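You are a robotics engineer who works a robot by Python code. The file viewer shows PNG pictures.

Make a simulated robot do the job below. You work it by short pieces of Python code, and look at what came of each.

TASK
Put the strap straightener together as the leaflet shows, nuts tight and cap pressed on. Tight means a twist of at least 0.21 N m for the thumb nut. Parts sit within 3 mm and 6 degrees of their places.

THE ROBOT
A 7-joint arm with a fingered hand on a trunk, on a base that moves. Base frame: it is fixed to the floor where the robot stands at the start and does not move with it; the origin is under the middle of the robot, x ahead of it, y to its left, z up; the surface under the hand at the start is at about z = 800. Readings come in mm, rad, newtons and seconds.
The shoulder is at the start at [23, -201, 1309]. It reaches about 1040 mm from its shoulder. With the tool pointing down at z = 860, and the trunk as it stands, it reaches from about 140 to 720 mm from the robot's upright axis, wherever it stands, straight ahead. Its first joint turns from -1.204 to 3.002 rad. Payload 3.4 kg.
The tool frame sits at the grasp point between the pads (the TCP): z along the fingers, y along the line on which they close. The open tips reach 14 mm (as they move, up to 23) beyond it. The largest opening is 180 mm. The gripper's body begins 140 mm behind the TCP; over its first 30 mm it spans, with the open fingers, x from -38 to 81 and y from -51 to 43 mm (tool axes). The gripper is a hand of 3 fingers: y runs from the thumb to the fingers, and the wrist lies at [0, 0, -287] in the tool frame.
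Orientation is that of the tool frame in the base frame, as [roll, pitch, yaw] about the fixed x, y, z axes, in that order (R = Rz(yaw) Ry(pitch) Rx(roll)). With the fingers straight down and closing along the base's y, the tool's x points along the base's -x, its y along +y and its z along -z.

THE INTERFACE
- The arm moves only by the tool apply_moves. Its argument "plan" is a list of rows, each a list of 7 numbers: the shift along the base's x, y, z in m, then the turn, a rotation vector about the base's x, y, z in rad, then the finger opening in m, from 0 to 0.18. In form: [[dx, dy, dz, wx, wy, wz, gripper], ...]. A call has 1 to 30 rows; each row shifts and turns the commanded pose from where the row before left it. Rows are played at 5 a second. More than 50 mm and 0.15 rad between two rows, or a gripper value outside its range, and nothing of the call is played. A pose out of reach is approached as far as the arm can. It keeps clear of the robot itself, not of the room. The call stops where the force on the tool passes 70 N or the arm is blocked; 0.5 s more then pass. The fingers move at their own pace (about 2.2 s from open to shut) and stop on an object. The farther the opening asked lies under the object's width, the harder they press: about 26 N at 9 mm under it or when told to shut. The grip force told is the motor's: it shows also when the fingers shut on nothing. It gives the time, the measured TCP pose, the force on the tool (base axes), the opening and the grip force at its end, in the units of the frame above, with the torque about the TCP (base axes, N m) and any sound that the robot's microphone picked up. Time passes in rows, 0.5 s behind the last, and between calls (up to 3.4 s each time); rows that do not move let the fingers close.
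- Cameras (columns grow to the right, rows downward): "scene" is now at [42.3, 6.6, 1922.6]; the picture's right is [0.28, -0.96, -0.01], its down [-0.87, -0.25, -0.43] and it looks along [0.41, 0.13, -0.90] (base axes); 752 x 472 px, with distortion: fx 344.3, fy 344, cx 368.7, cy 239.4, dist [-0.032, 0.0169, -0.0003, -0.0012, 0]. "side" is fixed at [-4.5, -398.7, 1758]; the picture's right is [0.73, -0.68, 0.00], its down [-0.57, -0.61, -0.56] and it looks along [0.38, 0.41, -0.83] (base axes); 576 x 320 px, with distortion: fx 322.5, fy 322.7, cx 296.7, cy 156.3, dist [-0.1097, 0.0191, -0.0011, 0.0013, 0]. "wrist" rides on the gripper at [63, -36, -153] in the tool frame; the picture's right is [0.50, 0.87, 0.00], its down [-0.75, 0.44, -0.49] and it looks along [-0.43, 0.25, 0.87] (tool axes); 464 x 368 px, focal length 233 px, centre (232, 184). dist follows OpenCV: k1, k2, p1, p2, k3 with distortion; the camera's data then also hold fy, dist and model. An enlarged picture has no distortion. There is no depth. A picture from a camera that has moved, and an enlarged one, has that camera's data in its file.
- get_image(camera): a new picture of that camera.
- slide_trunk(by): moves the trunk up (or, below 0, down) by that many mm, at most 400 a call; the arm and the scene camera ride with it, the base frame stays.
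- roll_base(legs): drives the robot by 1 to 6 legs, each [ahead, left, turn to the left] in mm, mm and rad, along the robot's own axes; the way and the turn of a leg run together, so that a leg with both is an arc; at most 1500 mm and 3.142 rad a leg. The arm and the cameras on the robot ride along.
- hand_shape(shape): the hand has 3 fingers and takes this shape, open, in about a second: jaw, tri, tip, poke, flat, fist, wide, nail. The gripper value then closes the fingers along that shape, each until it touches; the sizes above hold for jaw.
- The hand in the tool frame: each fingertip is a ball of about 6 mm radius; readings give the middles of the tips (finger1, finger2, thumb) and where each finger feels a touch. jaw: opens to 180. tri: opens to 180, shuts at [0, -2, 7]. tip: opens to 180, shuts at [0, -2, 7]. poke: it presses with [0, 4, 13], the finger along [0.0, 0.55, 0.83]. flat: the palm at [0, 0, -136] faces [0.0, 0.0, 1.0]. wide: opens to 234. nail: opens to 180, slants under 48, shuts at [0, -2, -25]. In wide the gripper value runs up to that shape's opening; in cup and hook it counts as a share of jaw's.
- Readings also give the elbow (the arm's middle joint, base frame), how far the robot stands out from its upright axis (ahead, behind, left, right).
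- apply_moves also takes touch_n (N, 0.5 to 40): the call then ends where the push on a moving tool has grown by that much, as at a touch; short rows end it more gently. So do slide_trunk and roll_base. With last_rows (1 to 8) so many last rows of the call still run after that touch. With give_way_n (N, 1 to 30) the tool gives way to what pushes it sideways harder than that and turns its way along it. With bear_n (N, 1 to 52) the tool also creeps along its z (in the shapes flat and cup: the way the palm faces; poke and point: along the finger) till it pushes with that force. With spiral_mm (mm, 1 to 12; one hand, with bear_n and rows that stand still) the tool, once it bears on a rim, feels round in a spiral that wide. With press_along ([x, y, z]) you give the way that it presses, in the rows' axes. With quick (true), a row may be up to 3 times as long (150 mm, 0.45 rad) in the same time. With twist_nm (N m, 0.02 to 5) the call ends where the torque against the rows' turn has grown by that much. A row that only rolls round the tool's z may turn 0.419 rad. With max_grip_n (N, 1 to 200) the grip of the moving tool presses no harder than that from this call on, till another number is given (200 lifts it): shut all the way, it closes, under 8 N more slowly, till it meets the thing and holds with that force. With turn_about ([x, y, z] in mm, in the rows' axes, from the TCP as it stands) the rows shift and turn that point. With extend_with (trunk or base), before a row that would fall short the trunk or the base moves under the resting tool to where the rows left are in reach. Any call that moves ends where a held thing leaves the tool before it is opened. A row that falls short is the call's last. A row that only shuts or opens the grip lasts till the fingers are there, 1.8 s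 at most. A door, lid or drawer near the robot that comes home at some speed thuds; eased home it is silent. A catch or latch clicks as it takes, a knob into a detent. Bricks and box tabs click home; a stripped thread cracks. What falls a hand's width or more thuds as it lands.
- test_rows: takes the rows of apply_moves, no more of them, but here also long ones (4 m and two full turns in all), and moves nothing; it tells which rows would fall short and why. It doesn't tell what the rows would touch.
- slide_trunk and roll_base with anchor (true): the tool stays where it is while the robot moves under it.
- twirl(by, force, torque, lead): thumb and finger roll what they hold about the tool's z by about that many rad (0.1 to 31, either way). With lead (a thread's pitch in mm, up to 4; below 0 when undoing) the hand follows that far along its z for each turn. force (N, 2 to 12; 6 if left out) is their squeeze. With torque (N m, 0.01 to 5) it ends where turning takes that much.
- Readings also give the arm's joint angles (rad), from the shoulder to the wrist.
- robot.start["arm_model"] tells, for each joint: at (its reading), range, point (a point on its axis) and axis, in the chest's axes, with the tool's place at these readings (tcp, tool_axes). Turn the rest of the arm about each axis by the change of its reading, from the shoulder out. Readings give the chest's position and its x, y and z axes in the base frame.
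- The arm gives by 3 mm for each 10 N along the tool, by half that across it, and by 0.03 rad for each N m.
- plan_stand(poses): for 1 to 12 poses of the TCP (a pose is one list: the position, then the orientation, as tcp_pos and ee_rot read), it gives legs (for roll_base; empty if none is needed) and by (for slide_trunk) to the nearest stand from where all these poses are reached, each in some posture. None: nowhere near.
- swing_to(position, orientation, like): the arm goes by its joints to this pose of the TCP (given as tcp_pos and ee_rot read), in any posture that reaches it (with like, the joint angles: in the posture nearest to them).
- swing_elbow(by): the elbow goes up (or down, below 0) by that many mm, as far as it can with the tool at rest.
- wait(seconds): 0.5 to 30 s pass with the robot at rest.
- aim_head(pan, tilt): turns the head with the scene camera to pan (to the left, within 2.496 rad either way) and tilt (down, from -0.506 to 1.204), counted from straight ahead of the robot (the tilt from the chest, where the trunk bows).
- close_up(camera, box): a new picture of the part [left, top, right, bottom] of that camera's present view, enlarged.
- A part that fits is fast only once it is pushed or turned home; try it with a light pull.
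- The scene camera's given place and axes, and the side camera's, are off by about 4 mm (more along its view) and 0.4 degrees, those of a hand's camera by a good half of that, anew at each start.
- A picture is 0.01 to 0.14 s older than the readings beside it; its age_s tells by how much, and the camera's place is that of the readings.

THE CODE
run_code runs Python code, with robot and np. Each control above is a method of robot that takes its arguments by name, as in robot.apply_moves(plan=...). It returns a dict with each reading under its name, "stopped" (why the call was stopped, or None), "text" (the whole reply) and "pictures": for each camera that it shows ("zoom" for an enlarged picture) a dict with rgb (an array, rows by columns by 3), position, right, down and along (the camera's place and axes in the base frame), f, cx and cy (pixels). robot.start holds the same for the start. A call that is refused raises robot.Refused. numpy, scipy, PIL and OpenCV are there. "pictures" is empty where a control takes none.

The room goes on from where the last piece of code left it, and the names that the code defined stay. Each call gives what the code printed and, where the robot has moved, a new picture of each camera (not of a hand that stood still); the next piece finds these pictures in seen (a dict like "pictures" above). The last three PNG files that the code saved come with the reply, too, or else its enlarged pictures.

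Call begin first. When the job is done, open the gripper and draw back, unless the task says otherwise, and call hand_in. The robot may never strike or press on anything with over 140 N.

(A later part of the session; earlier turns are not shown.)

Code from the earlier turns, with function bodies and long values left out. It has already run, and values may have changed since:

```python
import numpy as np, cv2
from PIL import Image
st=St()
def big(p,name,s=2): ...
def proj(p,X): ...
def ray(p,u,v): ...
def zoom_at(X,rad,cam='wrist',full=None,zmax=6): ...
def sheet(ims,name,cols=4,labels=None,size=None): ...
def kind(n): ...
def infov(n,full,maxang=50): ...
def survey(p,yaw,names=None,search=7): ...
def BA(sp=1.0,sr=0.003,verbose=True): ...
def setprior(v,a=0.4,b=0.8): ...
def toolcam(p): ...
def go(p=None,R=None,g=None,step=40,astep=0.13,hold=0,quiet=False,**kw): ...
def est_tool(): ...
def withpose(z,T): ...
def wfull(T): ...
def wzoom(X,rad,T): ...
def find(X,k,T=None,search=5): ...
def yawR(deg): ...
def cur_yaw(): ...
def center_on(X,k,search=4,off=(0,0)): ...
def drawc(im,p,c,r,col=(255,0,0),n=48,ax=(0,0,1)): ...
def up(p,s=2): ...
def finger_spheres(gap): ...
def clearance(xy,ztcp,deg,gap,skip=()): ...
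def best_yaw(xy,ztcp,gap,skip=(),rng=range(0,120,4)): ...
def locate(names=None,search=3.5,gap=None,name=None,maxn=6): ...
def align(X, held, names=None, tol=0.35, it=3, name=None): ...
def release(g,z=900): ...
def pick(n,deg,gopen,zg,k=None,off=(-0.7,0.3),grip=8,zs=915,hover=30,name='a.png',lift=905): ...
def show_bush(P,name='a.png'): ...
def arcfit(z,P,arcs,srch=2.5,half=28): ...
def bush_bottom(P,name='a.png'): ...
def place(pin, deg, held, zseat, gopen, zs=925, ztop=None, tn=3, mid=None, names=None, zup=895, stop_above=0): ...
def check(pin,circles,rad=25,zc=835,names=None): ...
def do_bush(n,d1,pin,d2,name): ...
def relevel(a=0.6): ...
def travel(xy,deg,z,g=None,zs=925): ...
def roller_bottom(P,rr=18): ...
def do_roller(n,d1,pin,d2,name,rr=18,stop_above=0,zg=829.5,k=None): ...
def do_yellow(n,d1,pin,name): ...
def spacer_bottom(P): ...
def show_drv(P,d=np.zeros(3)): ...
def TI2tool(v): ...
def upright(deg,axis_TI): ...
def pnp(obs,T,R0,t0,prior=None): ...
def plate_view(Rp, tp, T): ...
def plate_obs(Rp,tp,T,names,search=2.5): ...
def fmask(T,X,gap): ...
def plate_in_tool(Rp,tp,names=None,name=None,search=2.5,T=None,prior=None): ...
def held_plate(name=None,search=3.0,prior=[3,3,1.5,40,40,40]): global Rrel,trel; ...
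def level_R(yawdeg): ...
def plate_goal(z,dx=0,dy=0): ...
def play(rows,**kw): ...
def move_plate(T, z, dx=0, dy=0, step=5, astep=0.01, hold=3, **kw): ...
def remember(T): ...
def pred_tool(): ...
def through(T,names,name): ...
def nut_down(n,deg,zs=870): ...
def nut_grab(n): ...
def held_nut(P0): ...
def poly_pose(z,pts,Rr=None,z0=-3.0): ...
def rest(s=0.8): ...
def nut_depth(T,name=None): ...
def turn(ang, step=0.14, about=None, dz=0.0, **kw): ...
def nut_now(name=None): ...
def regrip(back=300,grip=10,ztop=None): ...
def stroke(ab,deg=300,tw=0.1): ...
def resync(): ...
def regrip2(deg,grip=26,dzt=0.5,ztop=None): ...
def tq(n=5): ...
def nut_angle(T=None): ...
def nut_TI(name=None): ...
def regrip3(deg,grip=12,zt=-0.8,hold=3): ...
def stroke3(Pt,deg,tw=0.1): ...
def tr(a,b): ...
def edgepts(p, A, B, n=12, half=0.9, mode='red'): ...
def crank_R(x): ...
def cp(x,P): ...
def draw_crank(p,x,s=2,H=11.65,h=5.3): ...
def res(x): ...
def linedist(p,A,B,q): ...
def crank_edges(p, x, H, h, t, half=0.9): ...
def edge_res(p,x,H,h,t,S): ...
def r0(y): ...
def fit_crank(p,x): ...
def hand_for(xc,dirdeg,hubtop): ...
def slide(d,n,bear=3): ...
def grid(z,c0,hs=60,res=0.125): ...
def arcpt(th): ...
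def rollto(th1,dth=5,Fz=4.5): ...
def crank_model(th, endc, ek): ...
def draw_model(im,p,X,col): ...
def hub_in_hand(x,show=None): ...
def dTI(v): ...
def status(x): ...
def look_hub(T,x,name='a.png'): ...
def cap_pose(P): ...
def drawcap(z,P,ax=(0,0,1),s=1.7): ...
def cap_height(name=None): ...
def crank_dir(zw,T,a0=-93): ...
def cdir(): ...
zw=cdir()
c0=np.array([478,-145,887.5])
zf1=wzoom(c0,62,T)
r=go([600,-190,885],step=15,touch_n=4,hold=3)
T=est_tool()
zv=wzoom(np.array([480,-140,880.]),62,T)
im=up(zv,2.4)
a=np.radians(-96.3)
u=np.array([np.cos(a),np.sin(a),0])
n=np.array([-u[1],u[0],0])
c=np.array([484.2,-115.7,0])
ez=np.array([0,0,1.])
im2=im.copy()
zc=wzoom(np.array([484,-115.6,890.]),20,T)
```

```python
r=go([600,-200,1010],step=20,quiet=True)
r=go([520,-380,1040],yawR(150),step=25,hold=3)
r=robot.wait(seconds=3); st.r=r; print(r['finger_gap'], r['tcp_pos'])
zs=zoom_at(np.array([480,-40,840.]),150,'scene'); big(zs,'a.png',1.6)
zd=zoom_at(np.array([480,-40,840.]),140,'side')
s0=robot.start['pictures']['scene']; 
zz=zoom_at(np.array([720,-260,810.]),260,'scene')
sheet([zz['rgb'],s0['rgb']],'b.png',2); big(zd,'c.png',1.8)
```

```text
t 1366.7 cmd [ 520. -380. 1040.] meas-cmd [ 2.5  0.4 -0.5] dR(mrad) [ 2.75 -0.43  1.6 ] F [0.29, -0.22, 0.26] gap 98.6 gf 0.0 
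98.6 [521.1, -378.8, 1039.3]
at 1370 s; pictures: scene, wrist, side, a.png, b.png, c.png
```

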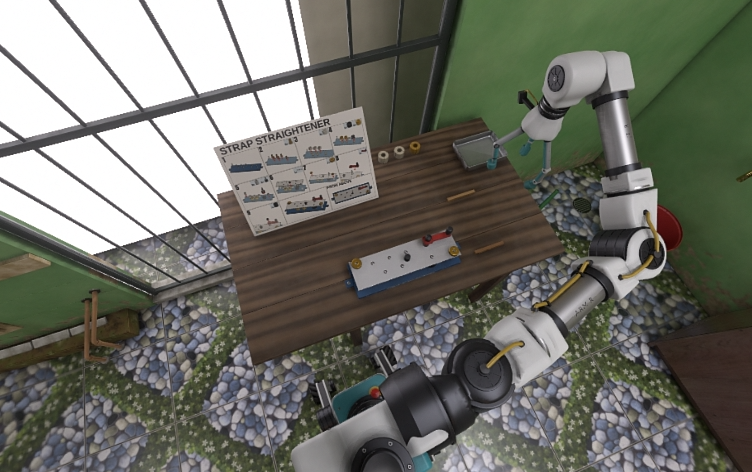

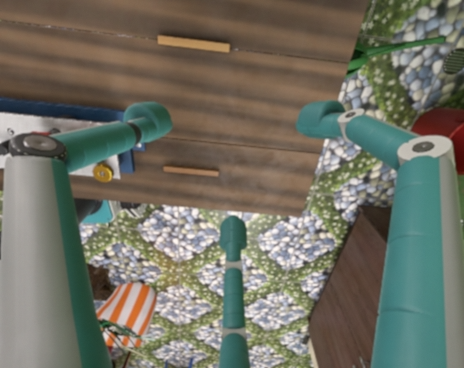

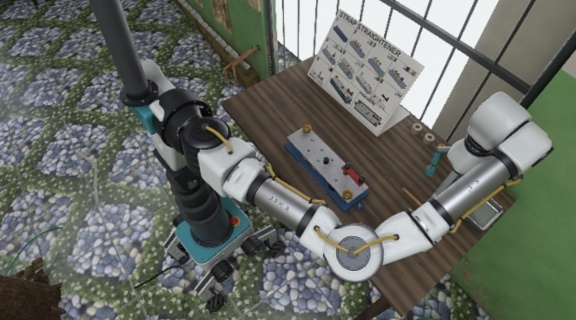

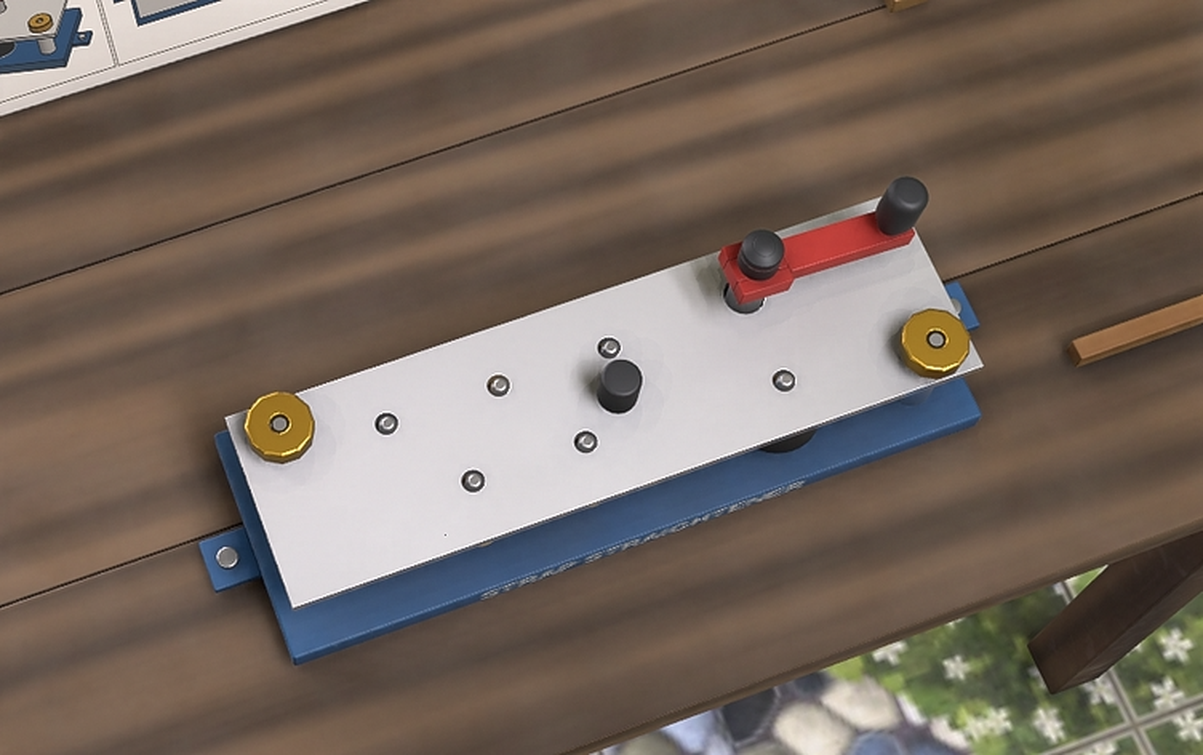

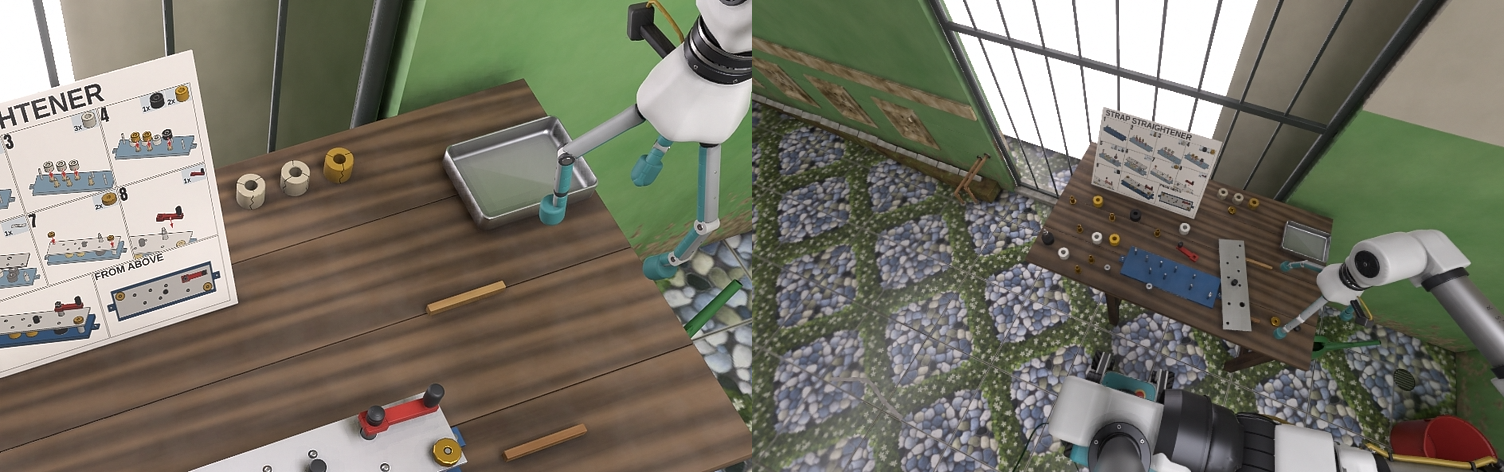

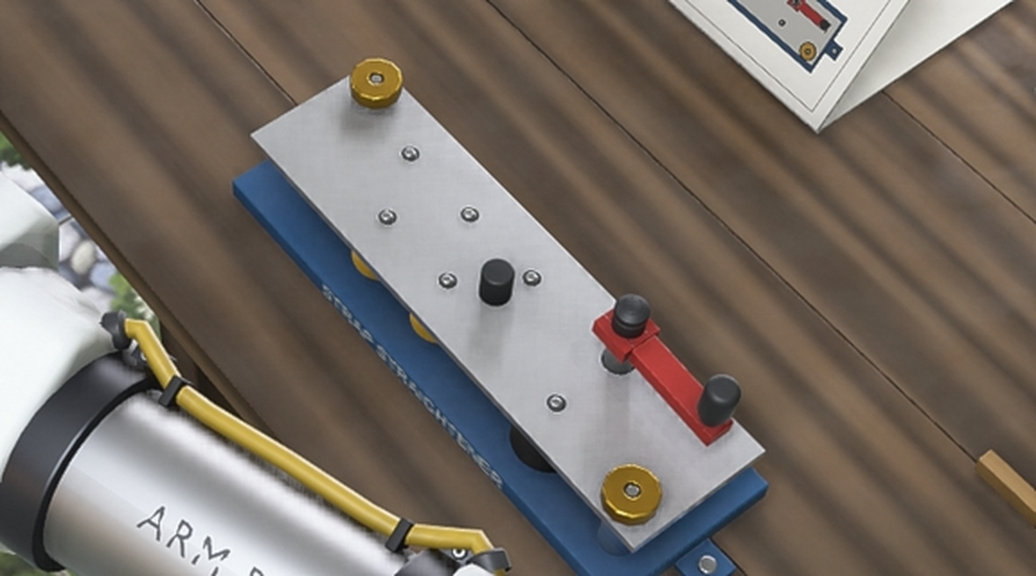

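Request:
hand_in()

```text
Handed in.
```

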